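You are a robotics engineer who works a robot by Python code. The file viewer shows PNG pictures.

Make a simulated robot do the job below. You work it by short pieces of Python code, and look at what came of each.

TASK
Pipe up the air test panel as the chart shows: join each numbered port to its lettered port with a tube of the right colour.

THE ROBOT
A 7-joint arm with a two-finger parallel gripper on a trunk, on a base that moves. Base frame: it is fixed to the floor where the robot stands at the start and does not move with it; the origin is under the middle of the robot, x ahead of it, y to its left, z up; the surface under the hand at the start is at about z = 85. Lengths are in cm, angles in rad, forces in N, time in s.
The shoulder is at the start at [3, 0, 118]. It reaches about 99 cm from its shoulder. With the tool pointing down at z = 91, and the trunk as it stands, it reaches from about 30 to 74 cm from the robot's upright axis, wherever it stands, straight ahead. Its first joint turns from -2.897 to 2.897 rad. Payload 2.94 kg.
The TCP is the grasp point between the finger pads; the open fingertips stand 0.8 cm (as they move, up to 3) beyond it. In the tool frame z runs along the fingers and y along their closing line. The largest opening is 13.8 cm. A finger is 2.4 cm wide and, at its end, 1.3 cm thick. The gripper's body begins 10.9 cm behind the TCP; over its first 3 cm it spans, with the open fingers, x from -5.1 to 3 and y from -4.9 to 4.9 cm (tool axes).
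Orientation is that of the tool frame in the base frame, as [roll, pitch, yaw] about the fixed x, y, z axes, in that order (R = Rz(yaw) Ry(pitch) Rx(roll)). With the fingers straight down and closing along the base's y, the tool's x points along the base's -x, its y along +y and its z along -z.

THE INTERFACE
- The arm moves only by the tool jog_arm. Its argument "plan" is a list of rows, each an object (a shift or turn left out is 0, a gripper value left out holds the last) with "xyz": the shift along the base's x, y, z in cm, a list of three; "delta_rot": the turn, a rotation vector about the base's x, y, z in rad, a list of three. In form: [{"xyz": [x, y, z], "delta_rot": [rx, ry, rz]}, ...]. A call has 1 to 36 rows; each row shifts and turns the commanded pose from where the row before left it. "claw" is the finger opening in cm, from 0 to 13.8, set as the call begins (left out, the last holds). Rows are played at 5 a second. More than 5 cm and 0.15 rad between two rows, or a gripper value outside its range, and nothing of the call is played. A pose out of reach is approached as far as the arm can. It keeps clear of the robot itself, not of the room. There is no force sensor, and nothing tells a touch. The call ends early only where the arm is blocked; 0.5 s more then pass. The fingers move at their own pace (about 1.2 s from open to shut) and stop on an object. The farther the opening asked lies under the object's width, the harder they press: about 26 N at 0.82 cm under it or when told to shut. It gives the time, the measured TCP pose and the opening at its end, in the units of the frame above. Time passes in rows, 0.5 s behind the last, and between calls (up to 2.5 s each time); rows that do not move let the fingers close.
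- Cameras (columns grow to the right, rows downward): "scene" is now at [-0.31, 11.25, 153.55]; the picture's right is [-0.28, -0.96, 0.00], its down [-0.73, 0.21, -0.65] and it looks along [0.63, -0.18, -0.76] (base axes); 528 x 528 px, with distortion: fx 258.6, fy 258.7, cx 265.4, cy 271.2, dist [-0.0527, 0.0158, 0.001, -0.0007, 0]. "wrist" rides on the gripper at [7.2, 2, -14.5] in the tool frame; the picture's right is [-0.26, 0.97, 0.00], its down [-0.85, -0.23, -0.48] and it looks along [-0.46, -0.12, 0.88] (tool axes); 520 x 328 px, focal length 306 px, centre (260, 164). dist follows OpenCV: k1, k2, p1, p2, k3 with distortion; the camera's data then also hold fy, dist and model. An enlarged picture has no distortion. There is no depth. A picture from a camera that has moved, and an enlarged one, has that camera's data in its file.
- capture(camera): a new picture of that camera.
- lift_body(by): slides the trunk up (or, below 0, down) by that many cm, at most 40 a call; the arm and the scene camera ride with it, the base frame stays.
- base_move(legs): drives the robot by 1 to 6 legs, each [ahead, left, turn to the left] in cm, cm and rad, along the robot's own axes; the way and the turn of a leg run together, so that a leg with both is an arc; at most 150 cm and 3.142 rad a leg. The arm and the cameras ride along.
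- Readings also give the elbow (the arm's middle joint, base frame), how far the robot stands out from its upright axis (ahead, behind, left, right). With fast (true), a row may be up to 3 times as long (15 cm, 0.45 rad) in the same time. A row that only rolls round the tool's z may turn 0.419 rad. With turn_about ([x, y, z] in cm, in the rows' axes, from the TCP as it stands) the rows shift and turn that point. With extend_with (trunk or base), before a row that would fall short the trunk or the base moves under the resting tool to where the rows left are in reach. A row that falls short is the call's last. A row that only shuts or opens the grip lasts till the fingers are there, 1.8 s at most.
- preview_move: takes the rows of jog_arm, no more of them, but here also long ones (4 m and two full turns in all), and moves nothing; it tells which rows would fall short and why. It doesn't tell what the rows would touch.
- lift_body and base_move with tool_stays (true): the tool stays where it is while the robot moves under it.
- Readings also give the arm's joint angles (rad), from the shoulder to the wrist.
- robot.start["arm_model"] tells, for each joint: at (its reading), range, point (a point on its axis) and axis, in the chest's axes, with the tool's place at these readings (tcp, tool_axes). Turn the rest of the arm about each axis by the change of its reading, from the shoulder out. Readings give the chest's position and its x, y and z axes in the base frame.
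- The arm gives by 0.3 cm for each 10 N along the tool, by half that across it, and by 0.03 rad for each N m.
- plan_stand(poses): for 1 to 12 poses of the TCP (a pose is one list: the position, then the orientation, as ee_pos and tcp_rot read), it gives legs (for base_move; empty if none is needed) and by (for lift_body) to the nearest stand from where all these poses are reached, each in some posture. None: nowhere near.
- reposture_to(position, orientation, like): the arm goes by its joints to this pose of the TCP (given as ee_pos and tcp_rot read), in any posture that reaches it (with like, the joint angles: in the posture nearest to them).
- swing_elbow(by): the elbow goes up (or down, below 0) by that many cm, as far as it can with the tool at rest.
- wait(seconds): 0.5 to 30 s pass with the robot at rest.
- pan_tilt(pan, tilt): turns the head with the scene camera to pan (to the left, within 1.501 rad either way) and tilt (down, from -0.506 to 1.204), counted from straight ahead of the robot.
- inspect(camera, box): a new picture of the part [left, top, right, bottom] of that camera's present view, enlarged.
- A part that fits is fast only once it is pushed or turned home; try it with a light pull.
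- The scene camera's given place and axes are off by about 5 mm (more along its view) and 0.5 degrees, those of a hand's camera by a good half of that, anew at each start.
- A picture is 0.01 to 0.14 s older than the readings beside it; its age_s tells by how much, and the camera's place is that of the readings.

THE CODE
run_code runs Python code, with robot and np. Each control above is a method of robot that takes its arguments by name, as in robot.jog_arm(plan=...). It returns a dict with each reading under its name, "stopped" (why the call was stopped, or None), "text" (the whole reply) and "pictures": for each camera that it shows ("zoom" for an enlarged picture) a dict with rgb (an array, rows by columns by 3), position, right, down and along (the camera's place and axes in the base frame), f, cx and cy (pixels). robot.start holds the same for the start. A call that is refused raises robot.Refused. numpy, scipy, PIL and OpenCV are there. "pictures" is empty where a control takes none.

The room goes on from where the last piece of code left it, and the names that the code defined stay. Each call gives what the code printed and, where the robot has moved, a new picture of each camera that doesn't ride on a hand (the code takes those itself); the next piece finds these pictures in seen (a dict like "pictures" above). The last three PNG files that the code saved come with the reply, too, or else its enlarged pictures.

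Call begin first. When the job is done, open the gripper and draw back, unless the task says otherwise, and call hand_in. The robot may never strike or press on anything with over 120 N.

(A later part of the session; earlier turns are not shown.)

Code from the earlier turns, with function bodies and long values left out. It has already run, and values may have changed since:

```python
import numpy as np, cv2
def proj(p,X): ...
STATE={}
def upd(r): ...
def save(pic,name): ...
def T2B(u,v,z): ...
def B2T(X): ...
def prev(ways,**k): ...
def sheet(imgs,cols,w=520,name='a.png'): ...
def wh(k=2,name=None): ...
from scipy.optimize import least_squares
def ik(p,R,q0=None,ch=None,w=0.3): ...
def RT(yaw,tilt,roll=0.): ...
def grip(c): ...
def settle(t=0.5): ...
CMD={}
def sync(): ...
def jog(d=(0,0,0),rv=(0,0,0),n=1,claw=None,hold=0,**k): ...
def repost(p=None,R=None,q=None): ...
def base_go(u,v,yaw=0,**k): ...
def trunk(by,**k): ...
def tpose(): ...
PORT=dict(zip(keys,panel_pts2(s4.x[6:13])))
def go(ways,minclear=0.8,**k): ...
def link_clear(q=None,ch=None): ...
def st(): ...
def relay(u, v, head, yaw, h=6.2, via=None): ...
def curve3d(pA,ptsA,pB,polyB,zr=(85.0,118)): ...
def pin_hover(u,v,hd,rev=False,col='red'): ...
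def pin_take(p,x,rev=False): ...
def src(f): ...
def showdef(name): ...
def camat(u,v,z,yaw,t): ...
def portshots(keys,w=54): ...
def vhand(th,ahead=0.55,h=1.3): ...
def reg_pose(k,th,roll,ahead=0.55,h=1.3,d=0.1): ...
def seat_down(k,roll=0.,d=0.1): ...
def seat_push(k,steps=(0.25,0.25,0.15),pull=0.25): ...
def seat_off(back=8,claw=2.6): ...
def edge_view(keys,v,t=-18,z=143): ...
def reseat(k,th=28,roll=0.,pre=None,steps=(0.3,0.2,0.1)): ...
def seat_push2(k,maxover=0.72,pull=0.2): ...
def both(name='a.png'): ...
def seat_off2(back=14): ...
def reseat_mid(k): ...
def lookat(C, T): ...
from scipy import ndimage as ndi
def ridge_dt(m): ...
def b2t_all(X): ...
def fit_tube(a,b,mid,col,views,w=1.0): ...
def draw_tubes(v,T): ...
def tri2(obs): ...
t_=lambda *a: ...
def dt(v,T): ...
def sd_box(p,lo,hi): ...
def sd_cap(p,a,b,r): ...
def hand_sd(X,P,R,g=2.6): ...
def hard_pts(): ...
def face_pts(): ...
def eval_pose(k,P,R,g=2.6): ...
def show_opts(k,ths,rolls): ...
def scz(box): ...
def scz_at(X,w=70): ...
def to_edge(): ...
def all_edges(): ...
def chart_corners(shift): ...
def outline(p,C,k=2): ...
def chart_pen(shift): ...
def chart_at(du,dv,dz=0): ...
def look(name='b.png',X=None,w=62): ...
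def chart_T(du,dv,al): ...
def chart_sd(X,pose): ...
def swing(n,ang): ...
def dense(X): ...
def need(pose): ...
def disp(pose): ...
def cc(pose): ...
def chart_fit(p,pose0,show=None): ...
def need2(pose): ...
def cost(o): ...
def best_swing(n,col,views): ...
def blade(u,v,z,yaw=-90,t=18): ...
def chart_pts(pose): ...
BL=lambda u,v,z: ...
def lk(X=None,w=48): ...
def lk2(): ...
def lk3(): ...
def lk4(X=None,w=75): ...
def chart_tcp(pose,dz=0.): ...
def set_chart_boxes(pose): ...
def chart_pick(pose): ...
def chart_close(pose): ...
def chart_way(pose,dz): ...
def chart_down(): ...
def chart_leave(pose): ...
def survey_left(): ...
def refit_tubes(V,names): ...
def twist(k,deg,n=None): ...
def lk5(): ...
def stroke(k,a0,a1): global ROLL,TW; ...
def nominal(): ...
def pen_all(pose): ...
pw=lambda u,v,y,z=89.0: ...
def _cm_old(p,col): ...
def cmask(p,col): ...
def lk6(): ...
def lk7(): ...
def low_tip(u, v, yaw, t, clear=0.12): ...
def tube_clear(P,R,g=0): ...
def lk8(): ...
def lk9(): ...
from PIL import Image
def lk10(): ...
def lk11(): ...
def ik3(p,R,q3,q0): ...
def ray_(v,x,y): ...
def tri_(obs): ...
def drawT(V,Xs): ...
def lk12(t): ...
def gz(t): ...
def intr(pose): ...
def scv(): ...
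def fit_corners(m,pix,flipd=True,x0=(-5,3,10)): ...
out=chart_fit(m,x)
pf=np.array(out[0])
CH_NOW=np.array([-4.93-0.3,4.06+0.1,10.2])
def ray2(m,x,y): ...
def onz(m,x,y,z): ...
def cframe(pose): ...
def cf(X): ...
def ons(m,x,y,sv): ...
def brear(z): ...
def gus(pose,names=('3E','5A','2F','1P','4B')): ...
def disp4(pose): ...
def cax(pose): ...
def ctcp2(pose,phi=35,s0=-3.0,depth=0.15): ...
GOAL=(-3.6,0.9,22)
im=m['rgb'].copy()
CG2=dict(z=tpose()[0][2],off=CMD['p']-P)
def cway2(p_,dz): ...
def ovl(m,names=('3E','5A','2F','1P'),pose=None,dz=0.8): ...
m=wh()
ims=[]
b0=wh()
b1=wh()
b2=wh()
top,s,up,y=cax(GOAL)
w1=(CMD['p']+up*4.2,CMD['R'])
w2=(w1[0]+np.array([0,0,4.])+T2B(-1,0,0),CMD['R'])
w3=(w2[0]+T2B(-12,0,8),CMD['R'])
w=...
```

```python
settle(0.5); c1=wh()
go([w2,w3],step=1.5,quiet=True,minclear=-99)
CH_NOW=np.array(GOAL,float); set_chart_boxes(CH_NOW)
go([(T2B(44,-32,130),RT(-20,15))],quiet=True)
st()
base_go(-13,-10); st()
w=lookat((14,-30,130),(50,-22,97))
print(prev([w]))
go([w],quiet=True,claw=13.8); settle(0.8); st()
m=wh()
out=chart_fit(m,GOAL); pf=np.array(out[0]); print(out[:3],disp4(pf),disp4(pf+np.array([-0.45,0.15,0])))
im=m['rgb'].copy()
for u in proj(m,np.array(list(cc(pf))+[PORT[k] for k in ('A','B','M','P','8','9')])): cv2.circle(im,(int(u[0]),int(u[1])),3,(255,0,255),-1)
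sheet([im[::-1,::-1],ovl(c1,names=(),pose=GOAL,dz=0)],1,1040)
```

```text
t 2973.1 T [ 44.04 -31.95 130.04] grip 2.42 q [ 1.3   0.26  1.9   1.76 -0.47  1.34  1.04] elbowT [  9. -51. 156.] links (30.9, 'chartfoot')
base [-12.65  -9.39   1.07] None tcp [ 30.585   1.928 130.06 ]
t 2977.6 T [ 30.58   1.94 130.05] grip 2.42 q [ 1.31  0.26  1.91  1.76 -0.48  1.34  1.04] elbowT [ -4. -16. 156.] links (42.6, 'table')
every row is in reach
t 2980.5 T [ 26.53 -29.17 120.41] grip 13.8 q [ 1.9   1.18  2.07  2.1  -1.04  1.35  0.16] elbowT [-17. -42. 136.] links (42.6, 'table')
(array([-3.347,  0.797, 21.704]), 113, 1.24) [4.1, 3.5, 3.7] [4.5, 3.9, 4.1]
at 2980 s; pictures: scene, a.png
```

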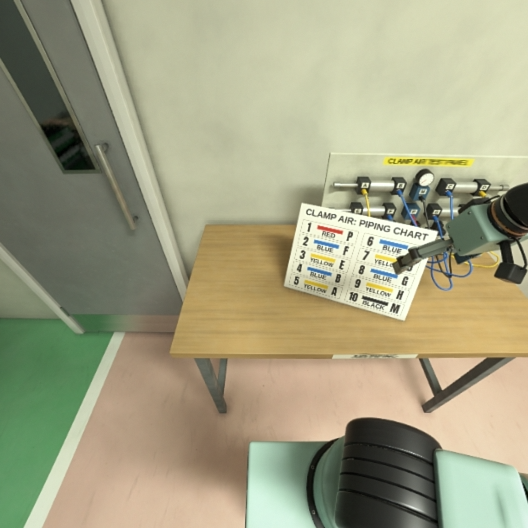

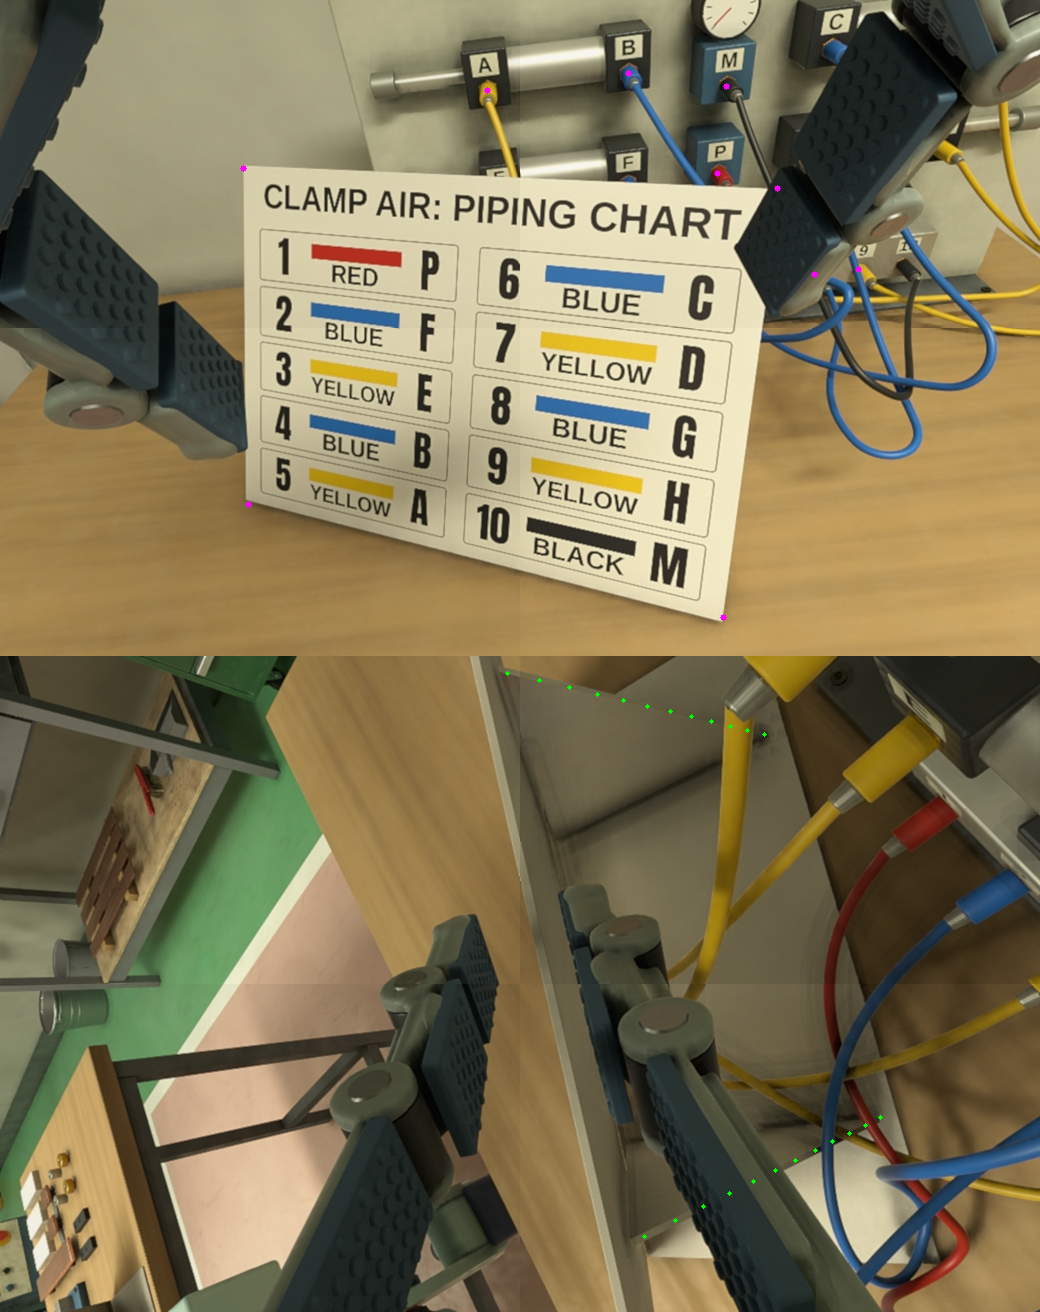

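```python
S0=robot.start['pictures']['scene']
print({k:(np.round(v,3) if k!='rgb' else v.shape) for k,v in S0.items() if k in ('position','right','down','along','f','cx','cy','fy','dist')})
print({k:v for k,v in robot.start.items() if k in ('chest position','head pan, tilt','robot x, y, heading','trunk travel left (down, up)','ee_pos')})
go([(T2B(30,-48,130),RT(-35,15))],quiet=True)
base_go(0,0,yaw=-14); st()
r=robot.wait(seconds=0.5); print(r['robot x, y, heading'],r['chest position'],r['trunk travel left (down, up)'])
r=robot.capture(camera='scene')
sheet([S0['rgb'],r['pictures']['scene']['rgb']],2,780)
```

```text
{'position': array([ -0.31,  11.25, 153.55]), 'right': array([-0.28, -0.96,  0.  ]), 'down': array([-0.726,  0.212, -0.654]), 'along': array([ 0.628, -0.183, -0.756]), 'f': np.float64(258.6), 'cx': np.float64(265.4), 'cy': np.float64(271.2), 'fy': np.float64(258.7), 'dist': array([-0.053,  0.016,  0.001, -0.001,  0.   ])}
{'ee_pos': [41.56, -5.53, 132.35], 'trunk travel left (down, up)': [-40.0, 5.4], 'robot x, y, heading': [-0.07, 0.0, 0.001], 'chest position': [-0.0, 0.04, 118.03], 'head pan, tilt': [-0.283, 0.857]}
base [  0.09   0.1  -14.29] None tcp [ 31.131 -48.502 129.76 ]
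t 2985.8 T [ 31.2  -48.42 129.9 ] grip 13.8 q [ 1.65  0.88  1.75  1.35 -1.04  1.61  0.46] elbowT [ -3. -28. 145.] links (31.5, 'chartfoot')
[0.05, 0.12, -0.007] [-0.02, 0.11, 121.29] [-43.3, 2.1]
at 2986 s; pictures: scene, a.png
```

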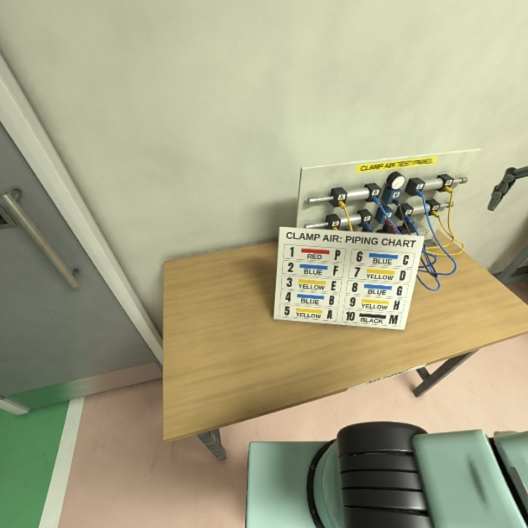

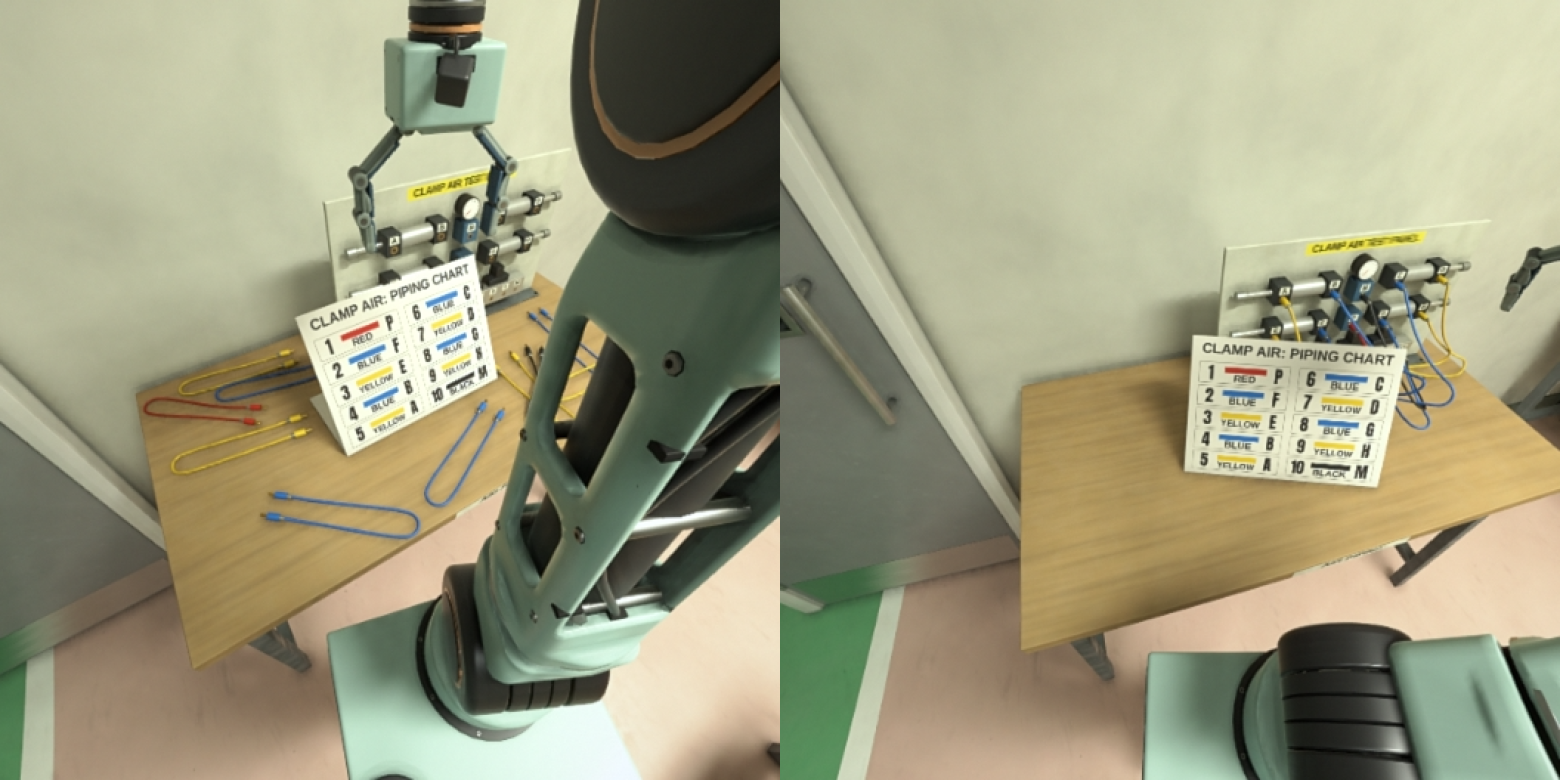

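```python
trunk(-3.3)
upd(robot.pan_tilt(pan=-0.283,tilt=0.857)); settle(0.8)
r=robot.capture(camera='scene'); S1=r['pictures']['scene']
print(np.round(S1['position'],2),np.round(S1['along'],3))
showdef('proj')
def edgefit(S,x0):
    g=cv2.GaussianBlur(S['rgb'].astype(np.float32)[...,2],(0,0),0.6)
    x=np.array(x0,float)
    for rad in (4,2.5,2):
        C=np.array(cc(x)); obs=[]
        cen=proj(S,C).mean(0)
        for e,(i,j) in enumerate(((0,1),(1,2),(2,3),(3,0))):
            for t in np.linspace(0.05,0.95,30):
                a,b=proj(S,np.array([C[i]+(C[j]-C[i])*t,C[i]+(C[j]-C[i])*(t+0.01)])); d=(b-a)/np.linalg.norm(b-a); n=np.array([-d[1],d[0]]); n*=np.sign(n@(a-cen))
                ss=np.arange(-rad,rad+0.01,0.1); pr=ndi.map_coordinates(g,[a[1]+ss*n[1],a[0]+ss*n[0]],order=3)
                gr=-np.gradient(pr,0.1); k=gr.argmax()
                if gr[k]>12 and 0<k<len(ss)-1: obs.append((i,j,t,a+ss[k]*n,n))
        def f(x):
            C=np.array(cc(x[:3])); Q=proj(S,np.array([C[i]+(C[j]-C[i])*t for i,j,t,_,_ in obs]))
            return np.array([(q-o[3])@o[4] for q,o in zip(Q,obs)])+x[3]
        rr=least_squares(f,list(x[:3])+[0],loss='cauchy',f_scale=0.4); x=rr.x[:3]
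    return rr.x,len(obs),float(np.median(np.abs(rr.fun)))
f0=edgefit(S0,(0,0,0)); f1=edgefit(S1,GOAL); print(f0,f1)
def dd(p0,p1):
    o0,s0,b0=cframe(p0); o,s,b=cframe(p1); return [round(float(np.linalg.norm(o+b*k-o0-b0*k)),2) for k in (0,4,7.5,9.55)]
print(dd(f0[0][:3],f1[0][:3]), f1[0][2]-f0[0][2])
# static landmarks shift between the two pictures
ims=[]
for S,f in ((S0,f0),(S1,f1)):
    im=cv2.resize(S['rgb'][80:340,170:430],None,fx=3,fy=3,interpolation=cv2.INTER_CUBIC)
    for u in proj(S,np.array(list(cc(f[0][:3]))+[PORT[k] for k in 'ABCD'])): cv2.circle(im,(int((u[0]-170+0.5)*3),int((u[1]-80+0.5)*3)),3,(255,0,255),-1)
    ims.append(im)
sheet(ims,2,780)
```

```text
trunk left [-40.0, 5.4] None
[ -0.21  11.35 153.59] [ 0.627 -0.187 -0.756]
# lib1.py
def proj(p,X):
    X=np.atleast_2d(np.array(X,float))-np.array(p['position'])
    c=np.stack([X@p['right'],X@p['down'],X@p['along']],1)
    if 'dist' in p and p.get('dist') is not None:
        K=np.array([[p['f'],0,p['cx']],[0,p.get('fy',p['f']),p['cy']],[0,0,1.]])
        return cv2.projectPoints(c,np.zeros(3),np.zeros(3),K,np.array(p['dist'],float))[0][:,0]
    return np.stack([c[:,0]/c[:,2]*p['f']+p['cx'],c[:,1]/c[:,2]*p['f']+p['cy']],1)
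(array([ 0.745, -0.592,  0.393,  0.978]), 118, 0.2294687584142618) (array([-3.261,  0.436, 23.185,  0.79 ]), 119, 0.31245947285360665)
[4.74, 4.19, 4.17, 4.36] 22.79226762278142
at 2990 s; pictures: scene, a.png
```

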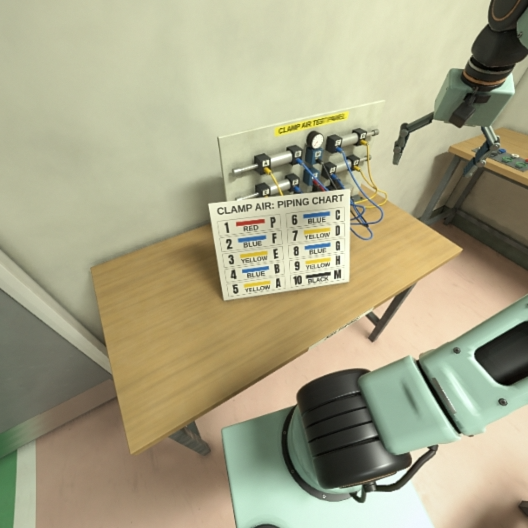

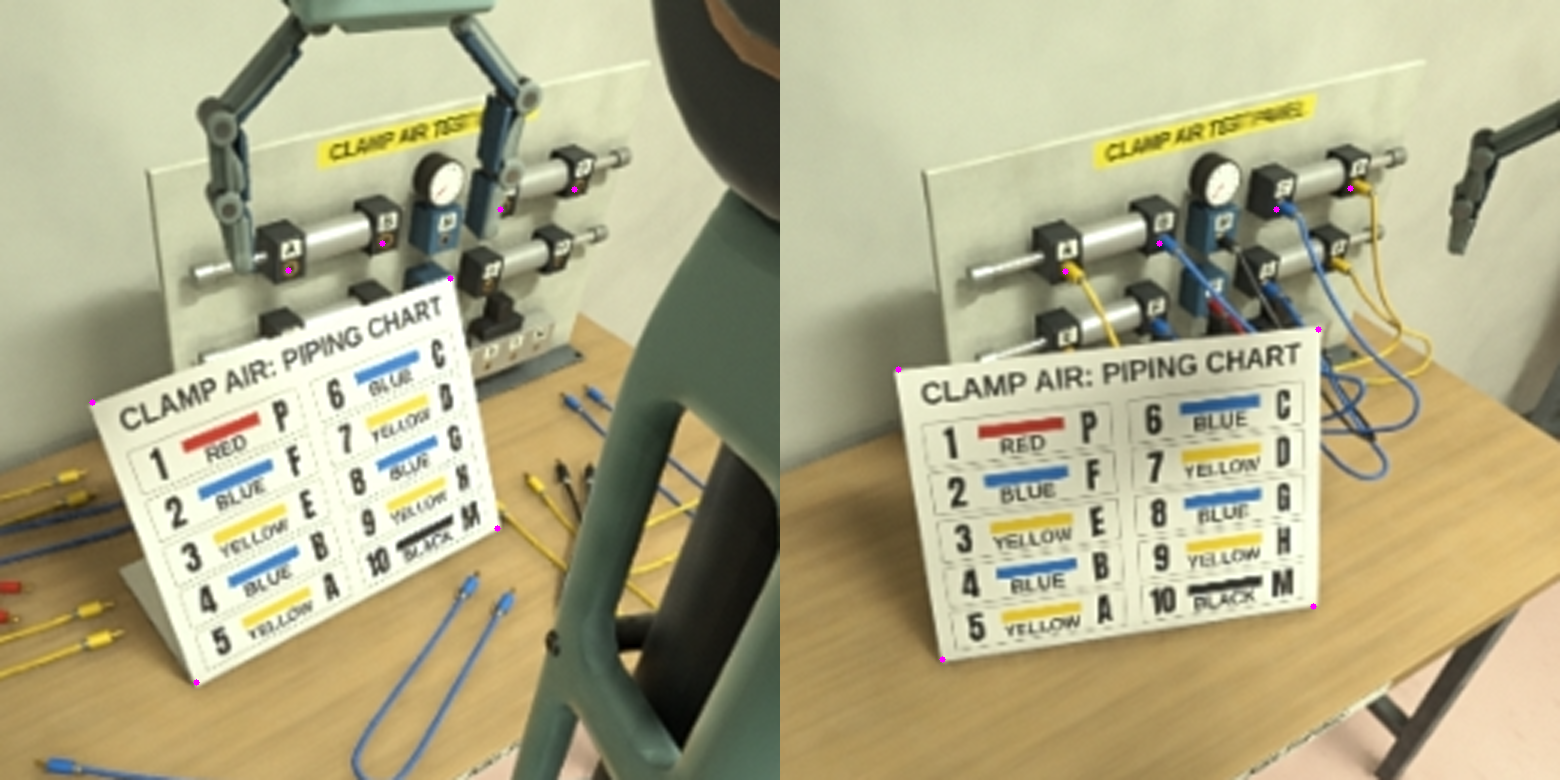

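```python
P0=np.array([0.4,-0.13,-0.8])   # first pose in my model's terms, from the picture comparison
print(dd(P0,GOAL))
for p_ in [(-2.7,0.2,21),(-2.6,0.3,20),(-2.5,0.3,21),(-2.8,0,21),(-2.4,0.5,20)]:
    P,R=ctcp2(p_)
    print(p_,dd(P0,p_),dd((0,0,0),p_),gus(p_),intr(p_),eval_pose('A',P,R,2.4),tube_clear(P,R,2.4))
upd(robot.pan_tilt(pan=0,tilt=0.8))
trunk(3.3)
go([(T2B(38,-20,132),RT(-35,10))],quiet=True,claw=3.5)
base_go(1,-42); st()
go([(CMD['p'],RT(-80,0))],quiet=True); upd(robot.swing_elbow(by=10)); sync(); st()
save(robot.capture(camera='scene')['pictures']['scene'],'a.png')
```

```text
[4.77, 4.19, 4.14, 4.32]
(-2.7, 0.2, 21) [3.6, 3.13, 3.28, 3.6] [3.16, 2.71, 2.91, 3.27] {'5A': [1.7], '2F': [4.9], '1P': [1.5]} {'3E': (0.2, 17.5), '5A': (-0.6, 16.0)} (np.float64(3.7543138299686274), {}) [(1.9, '5A'), (2.7, '4B')]
(-2.6, 0.3, 20) [3.56, 3.06, 3.15, 3.42] [3.12, 2.63, 2.77, 3.08] {'5A': [2.1], '2F': [4.9], '1P': [1.8]} {'3E': (0.3, 17.4), '5A': (-0.5, 15.8)} (np.float64(3.5036188126372374), {}) [(1.8, '5A'), (2.4, '4B')]
(-2.5, 0.3, 21) [3.51, 2.96, 3.07, 3.38] [3.08, 2.54, 2.69, 3.04] {'5A': [1.9], '2F': [4.9], '1P': [1.6]} {'3E': (0.4, 17.3), '5A': (-0.5, 15.8)} (np.float64(3.5821948174204623), {}) [(1.8, '5A'), (2.6, '4B')]
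(-2.8, 0, 21) [3.57, 3.19, 3.42, 3.77] [3.12, 2.77, 3.06, 3.45] {'5A': [1.5], '2F': [5.0, -0.2], '1P': [1.4]} {'3E': (0.2, 17.7), '5A': (-0.7, 16.2)} (np.float64(3.8304907316693373), {}) [(1.9, '5A'), (2.8, '4B')]
(-2.4, 0.5, 20) [3.54, 2.93, 2.92, 3.17] [3.11, 2.5, 2.54, 2.82] {'5A': [2.4], '2F': [4.8], '1P': [1.9]} {'3E': (0.5, 17.2), '5A': (-0.4, 15.5)} (np.float64(3.3706481454293304), {}) [(1.6, '5A'), (2.3, '4B')]
trunk left [-43.3, 2.1] None
base [  1.07 -41.81   0.09] None tcp [ 42.85  -51.846 132.   ]
t 3000.0 T [ 42.86 -51.82 132.01] grip 3.52 q [ 1.59  0.67  2.04  1.72 -0.73  1.61  0.8 ] elbowT [  7. -63. 150.] links (30.4, 'chartfoot')
t 3003.9 T [ 42.79 -51.65 131.98] grip 3.52 q [ 1.43  0.11  1.28  1.57 -0.11  1.54  1.25] elbowT [  8. -46. 157.] links (30.4, 'chartfoot')
at 3004 s; pictures: scene, a.png
```

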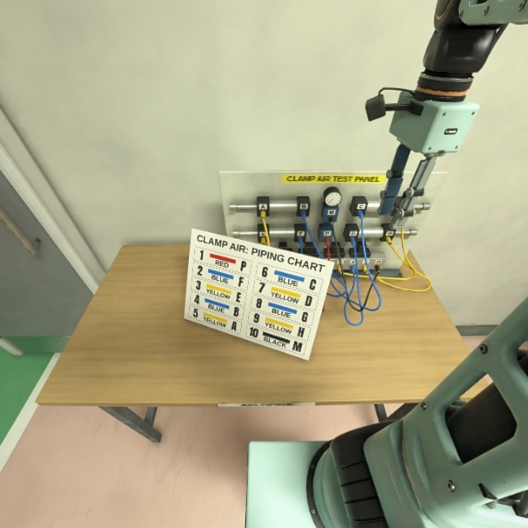

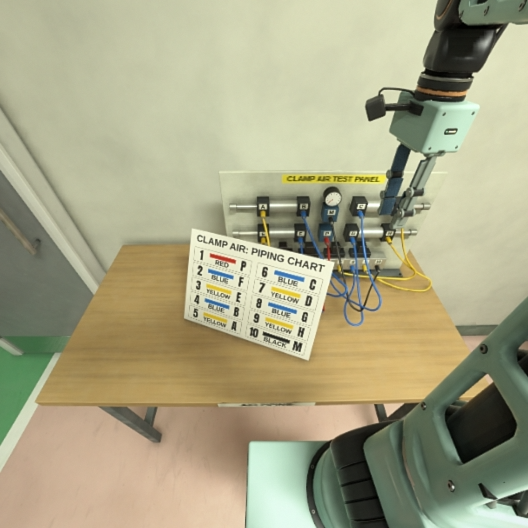

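```python
try: repost(q=ik(CMD['p'],CMD['R'],q0=[-0.1,0.1,0,1.55,0,1.5,1.4])[0])
except Exception as e: print(e)
CH_NOW=np.array([-3.5,0.9,22.0])
P,R=ctcp2(CH_NOW); top,s,up,y=cax(CH_NOW)
w0=(P+up*4.5+T2B(-7,0,8),R); w1=(P+up*4.5,R)
go([w0],quiet=True); st()
if STATE['q'][2]>0.8:
    try: repost(q=[-0.3,0.55,-0.45,1.4,0.95,1.7,1.7])
    except Exception as e: print(e)
q,e=ik3(*w1,STATE['q'][2],STATE['q']); print(link_clear(q))
assert link_clear(q)[0]>2
go([w1],step=1.5,quiet=True,minclear=-99); settle(0.6); st()
m=wh(); im=ovl(m,names=(),pose=CH_NOW,dz=0); C=np.array(cc(CH_NOW))
for t in np.linspace(0,1,43):
    u=proj(m,np.array([C[0]+(C[1]-C[0])*t]))[0]
    if np.abs(u).max()<3000: cv2.circle(im,(int(u[0]),int(u[1])),2,(255,0,255),-1)
Image.fromarray(im).save('a.png')
```

```text
t 3007.3 T [ 42.84 -51.83 131.76] grip 3.52 q [ 0.42  0.04  0.17  1.57 -0.01  1.53  1.15] elbowT [  9. -43. 157.] links (30.4, 'chartfoot')
t 3009.4 T [ 50.49 -29.35 123.4 ] grip 3.52 q [0.28 0.44 0.23 1.52 0.63 1.51 1.88] elbowT [ 22. -46. 153.] links (15.6, 'panel')
(4.8, 'panel')
t 3012.1 T [ 57.46 -29.25 115.14] grip 3.52 q [0.23 0.71 0.21 1.32 0.6  1.44 1.86] elbowT [ 30. -47. 147.] links (4.9, 'panel')
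at 3012 s; pictures: scene, a.png
```

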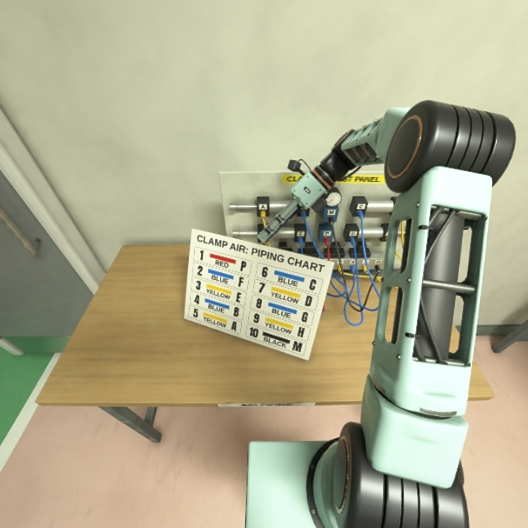

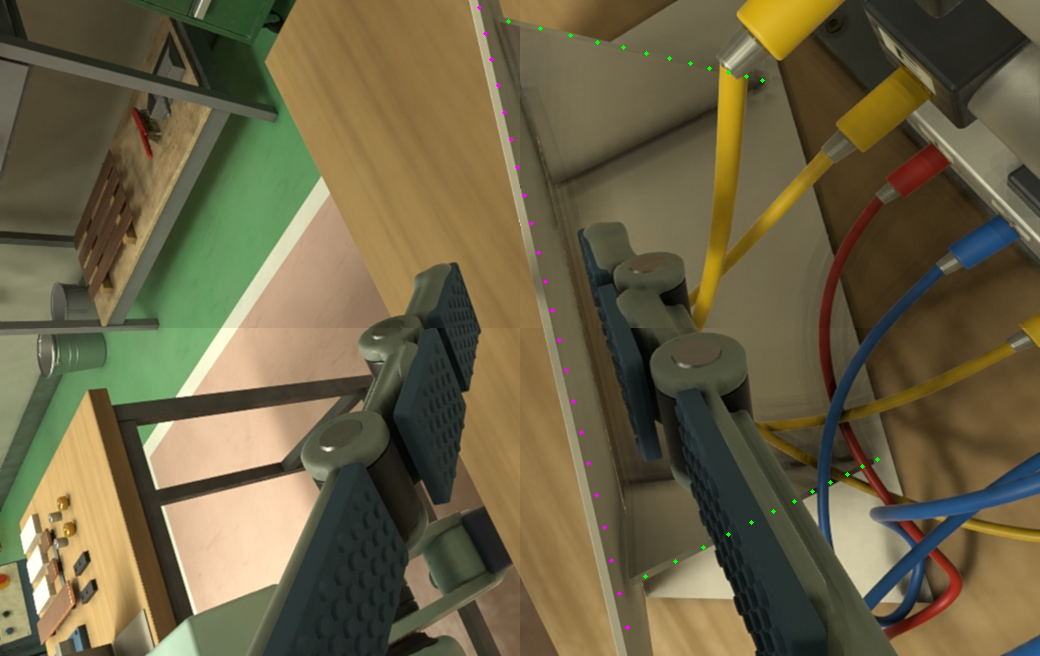

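```python
CH_NOW=np.array([-3.6,0.9,22.0]); GOAL2=(-2.8,0.35,21.3)
P,R=ctcp2(CH_NOW)
grip(2.2)
go([(P,R)],step=1.0,quiet=True,minclear=-99); settle(0.5)
print('err',B2T(tpose()[0]-P).round(2))
grip(0); settle(0.8); print('grip',STATE['grip'])
assert 0.2<STATE['grip']<0.45
CG2=dict(z=tpose()[0][2])
go([cway2(CH_NOW,0.45)],step=0.25,quiet=True,minclear=-99)
go([cway2(GOAL2,0.45)],step=0.25,astep=0.01,quiet=True,minclear=-99); settle(0.5)
go([cway2(GOAL2,0.1)],step=0.2,quiet=True,minclear=-99); settle(0.5)
for i in range(3):
    dz=CG2['z']-tpose()[0][2]-0.02
    if abs(dz)<0.03: break
    jog(np.array([0,0,np.clip(dz,-0.3,0.3)]),n=3); settle(0.5)
print('z err',tpose()[0][2]-CG2['z'],STATE['grip'],B2T(tpose()[0]-ctcp2(GOAL2)[0]).round(2))
b0=wh()
grip(2.2); settle(1.5)
b1=wh()
upd(robot.wait(seconds=20))
b2=wh()
st()
sheet([ovl(b,names=(),pose=GOAL2,dz=0) for b in (b0,b1,b2)]+[np.abs(b2['rgb'].astype(int)-b1['rgb']).clip(0,85).astype(np.uint8)*3],2,780)
```

```text
err [-0.06 -0.02 -0.05]
grip 0.3
z err -0.009466272037698786 0.34 [-0.17 -0.09 -0.07]
t 3045.1 T [ 56.04 -29.1  111.23] grip 2.18 q [0.25 0.73 0.24 1.42 0.59 1.35 1.79] elbowT [ 30. -47. 146.] links (2.6, 'panel')
at 3045 s; pictures: scene, a.png
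```

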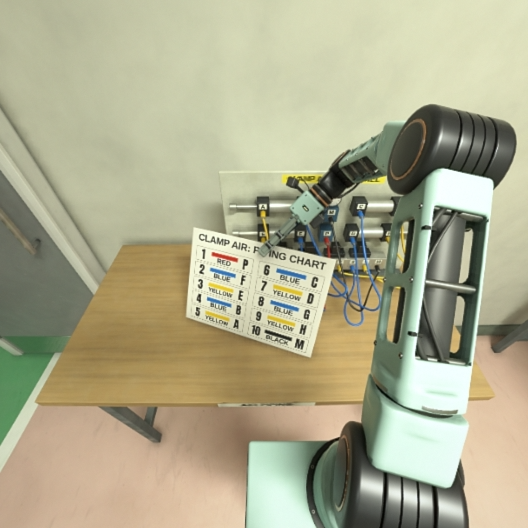

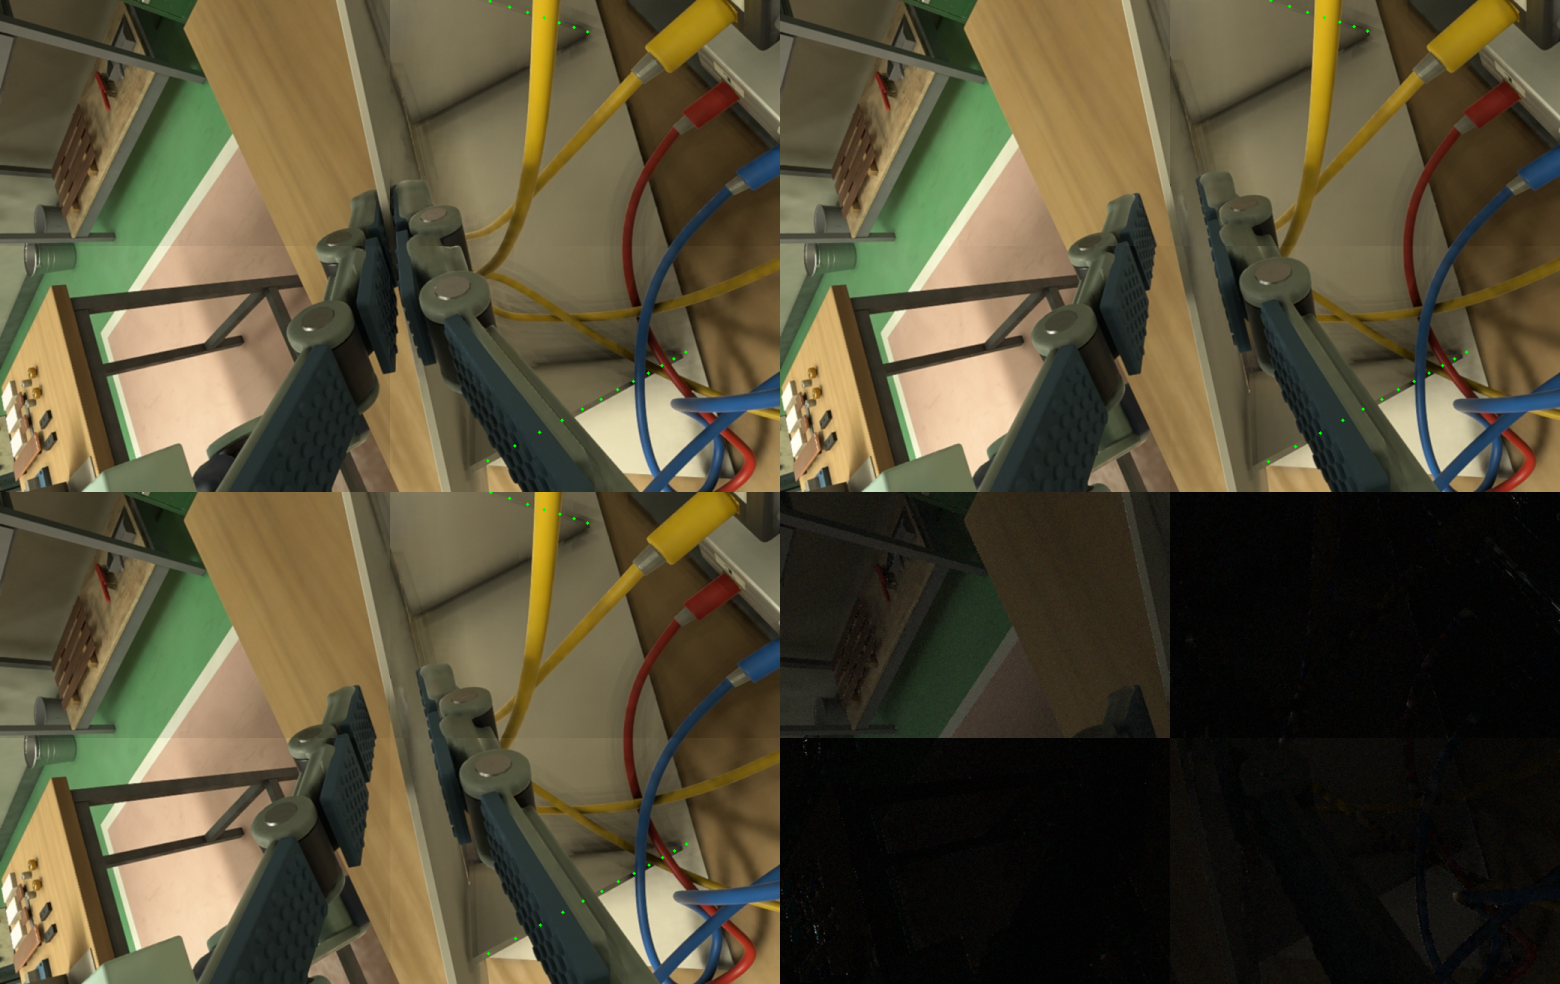

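```python
top,s,up,y=cax(GOAL2)
w1=(CMD['p']+up*4.2,CMD['R']); w2=(w1[0]+np.array([0,0,4.])+T2B(-1,0,0),CMD['R']); w3=(w2[0]+T2B(-8,0,10),CMD['R'])
for w in (w1,w2,w3): print(eval_pose('A',*w,2.4),tube_clear(*w,2.4))
go([w1],step=0.7,quiet=True,minclear=-99)
go([w2,w3],step=1.5,quiet=True,minclear=-99)
CH_NOW=np.array(GOAL2,float); set_chart_boxes(CH_NOW)
st()
base_go(2,-48)
go([camat(54,-50,144,-90,-10)],quiet=True,claw=13.8)
go([camat(60,-53,142,-90,-10)],quiet=True); st()
all_edges(); st()
```

```text
(np.float64(3.932084323969662), {}) [(2.4, '5A'), (4.4, '4B')]
(np.float64(6.852214126197152), {}) [(5.2, '5A'), (7.9, '4B')]
(np.float64(18.405931162859204), {}) [(17.4, '5A'), (19.6, '4B')]
t 3049.5 T [ 49.   -29.54 128.88] grip 2.18 q [0.3  0.37 0.24 1.47 0.64 1.62 1.94] elbowT [ 20. -46. 154.] links (20.8, 'panel')
base [  2.35 -47.95   0.09] None tcp [ 49.944 -35.755 129.01 ]
t 3054.7 T [ 58.01 -57.46 126.64] grip 13.74 q [0.35 0.49 0.13 1.13 0.11 1.58 1.34] elbowT [ 24. -54. 152.] links (24.2, 'panel')
t 3062.4 T [ 65.56 -27.45 126.75] grip 13.74 q [-0.12  0.77  0.21  0.67  0.16  1.63  1.85] elbowT [ 32. -44. 144.] links (16.8, 'wall')
at 3062 s; pictures: scene, a.png
```

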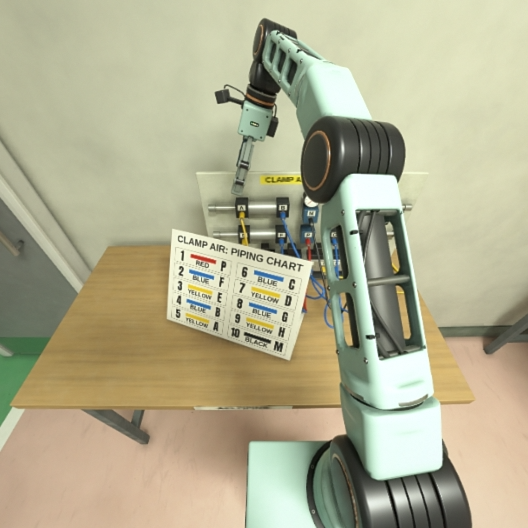

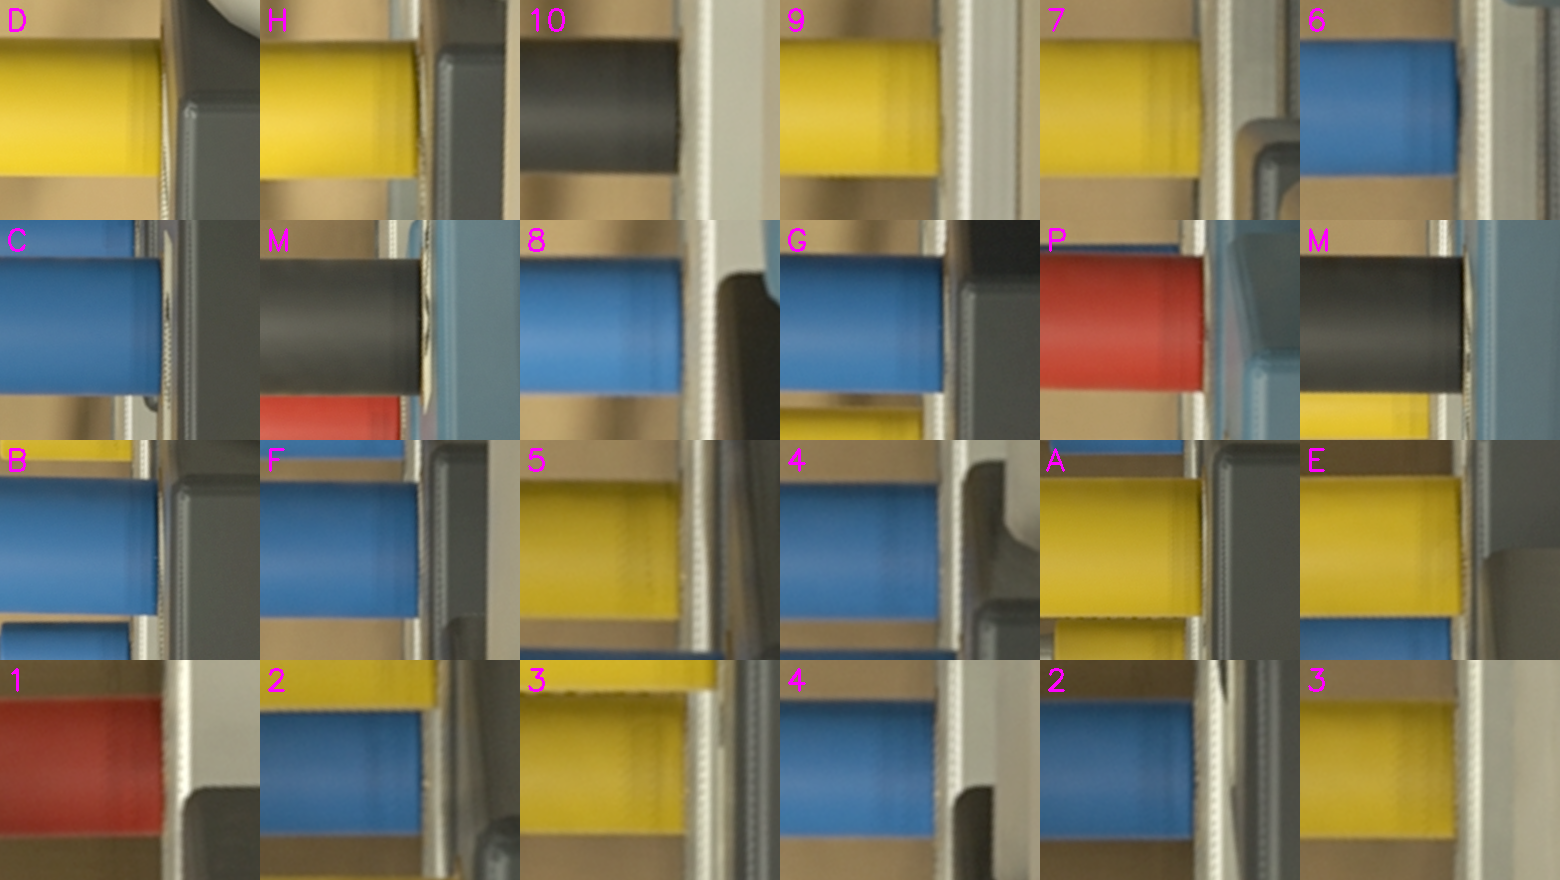

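```python
go([camat(60,-36,143,-90,-10)],quiet=True); settle(0.6); ov=wh()['rgb']
go([camat(56,-40,144,-70,0),camat(50,-44,144,-45,0),(T2B(42,-56,132),RT(-25,10))],quiet=True); st()
base_go(-6,-30); 
go([(T2B(30,-58,131),RT(-40,15))],quiet=True)
base_go(0,0,yaw=-14); st()
r=robot.wait(seconds=0.5); trunk(118.03-r['chest position'][2])
upd(robot.pan_tilt(pan=-0.283,tilt=0.857)); settle(0.8)
S1=robot.capture(camera='scene')['pictures']['scene']
f1=edgefit(S1,GOAL2); print(f0,f1); print(dd(f0[0][:3],f1[0][:3]), f1[0][2]-f0[0][2])
upd(robot.wait(seconds=30))
S2=robot.capture(camera='scene')['pictures']['scene']
f2=edgefit(S2,GOAL2); print(f2); print(dd(f0[0][:3],f2[0][:3]), f2[0][2]-f0[0][2])
st()
sheet([ov,cv2.resize(S2['rgb'][80:340,170:430],None,fx=3,fy=3,interpolation=cv2.INTER_CUBIC)],2,850)
```

```text
t 3067.5 T [ 41.92 -56.19 131.6 ] grip 13.74 q [-0.29 -0.18 -0.41  1.8  -0.12  1.34  0.33] elbowT [  2. -50. 157.] links (30.6, 'chartfoot')
base [ -6.67 -29.88   0.32] None tcp [ 33.222 -37.841 131.68 ]
base [  0.55   1.47 -14.  ] None tcp [ 28.653 -34.837 131.22 ]
t 3077.2 T [ 28.65 -34.85 131.22] grip 13.74 q [-0.06 -0.08 -0.72  1.72 -0.06  1.21  0.06] elbowT [  3.  -2. 157.] links (32.2, 'chartfoot')
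trunk left [-40.0, 5.4] None
(array([ 0.745, -0.592,  0.393,  0.978]), 118, 0.2294687584142618) (array([-2.557, -0.228, 22.705,  0.818]), 119, 0.2832804129989517)
[3.76, 3.33, 3.51, 3.83] 22.311548421003046
(array([-2.558, -0.227, 22.702,  0.819]), 119, 0.2843784169929334)
[3.76, 3.33, 3.51, 3.83] 22.308891707934055
t 3111.2 T [ 28.63 -35.02 128.07] grip 13.74 q [-0.05 -0.07 -0.71  1.73 -0.06  1.21  0.06] elbowT [  2.  -2. 154.] links (30.6, 'chartfoot')
at 3111 s; pictures: scene, a.png
```

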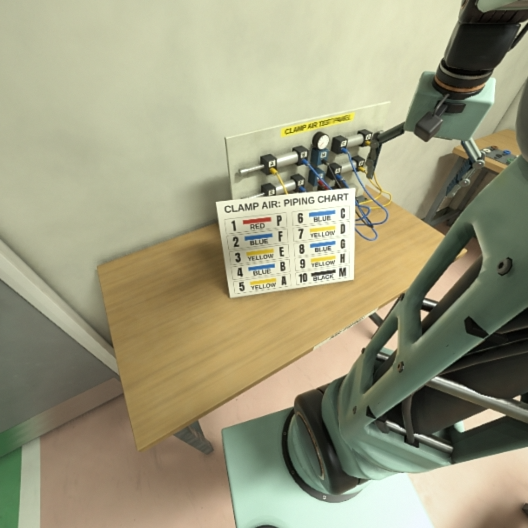

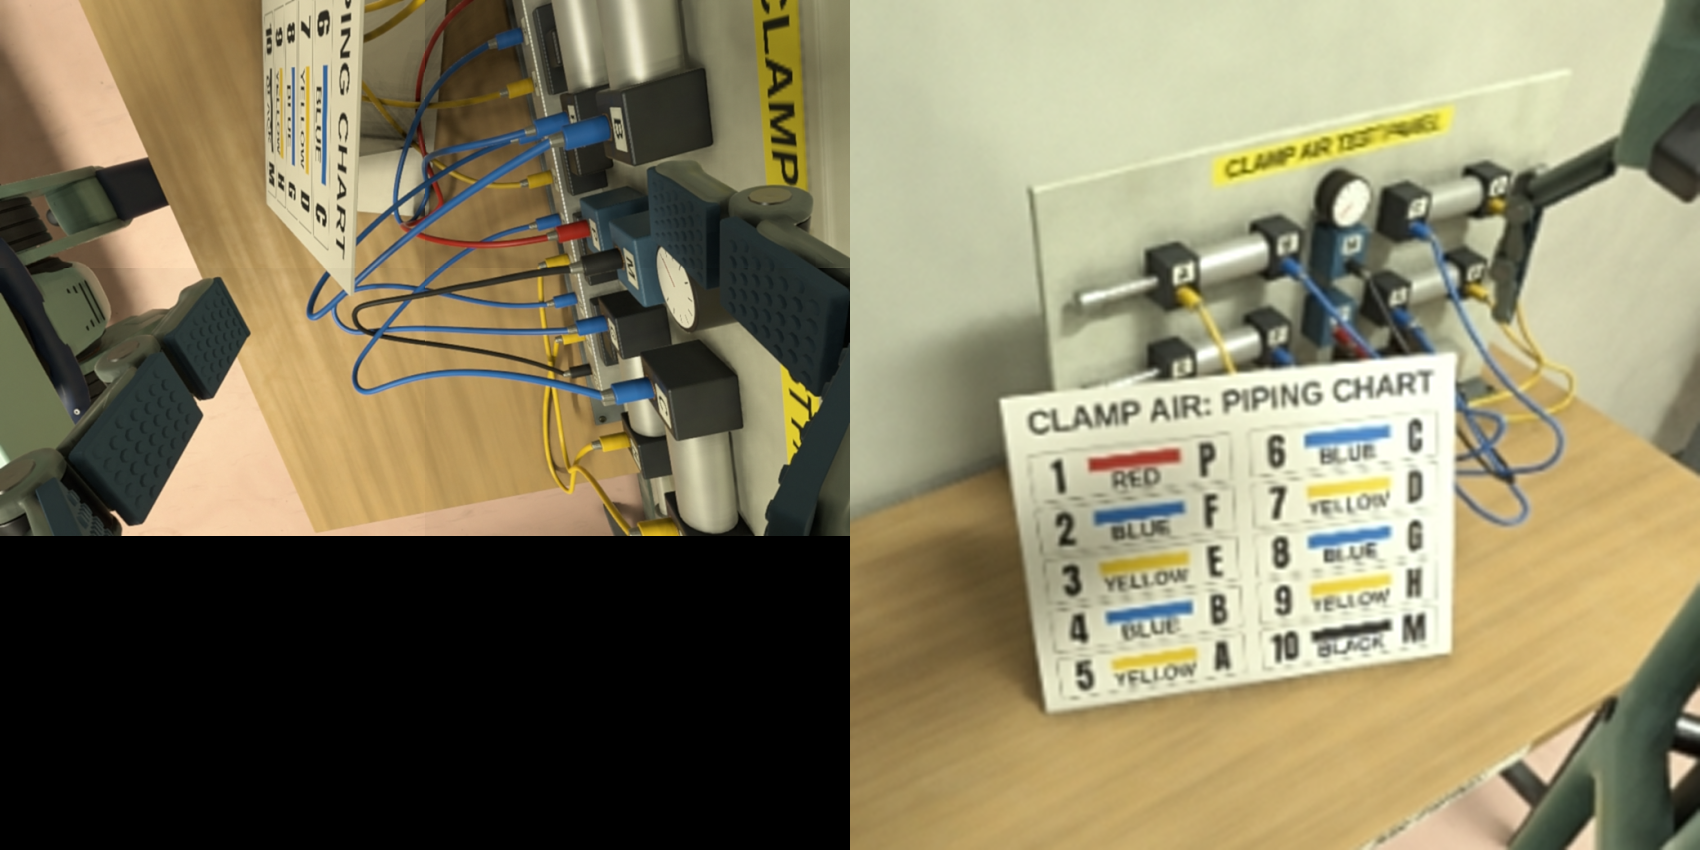

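Request:
hand_in()

```text
Handed in.
```

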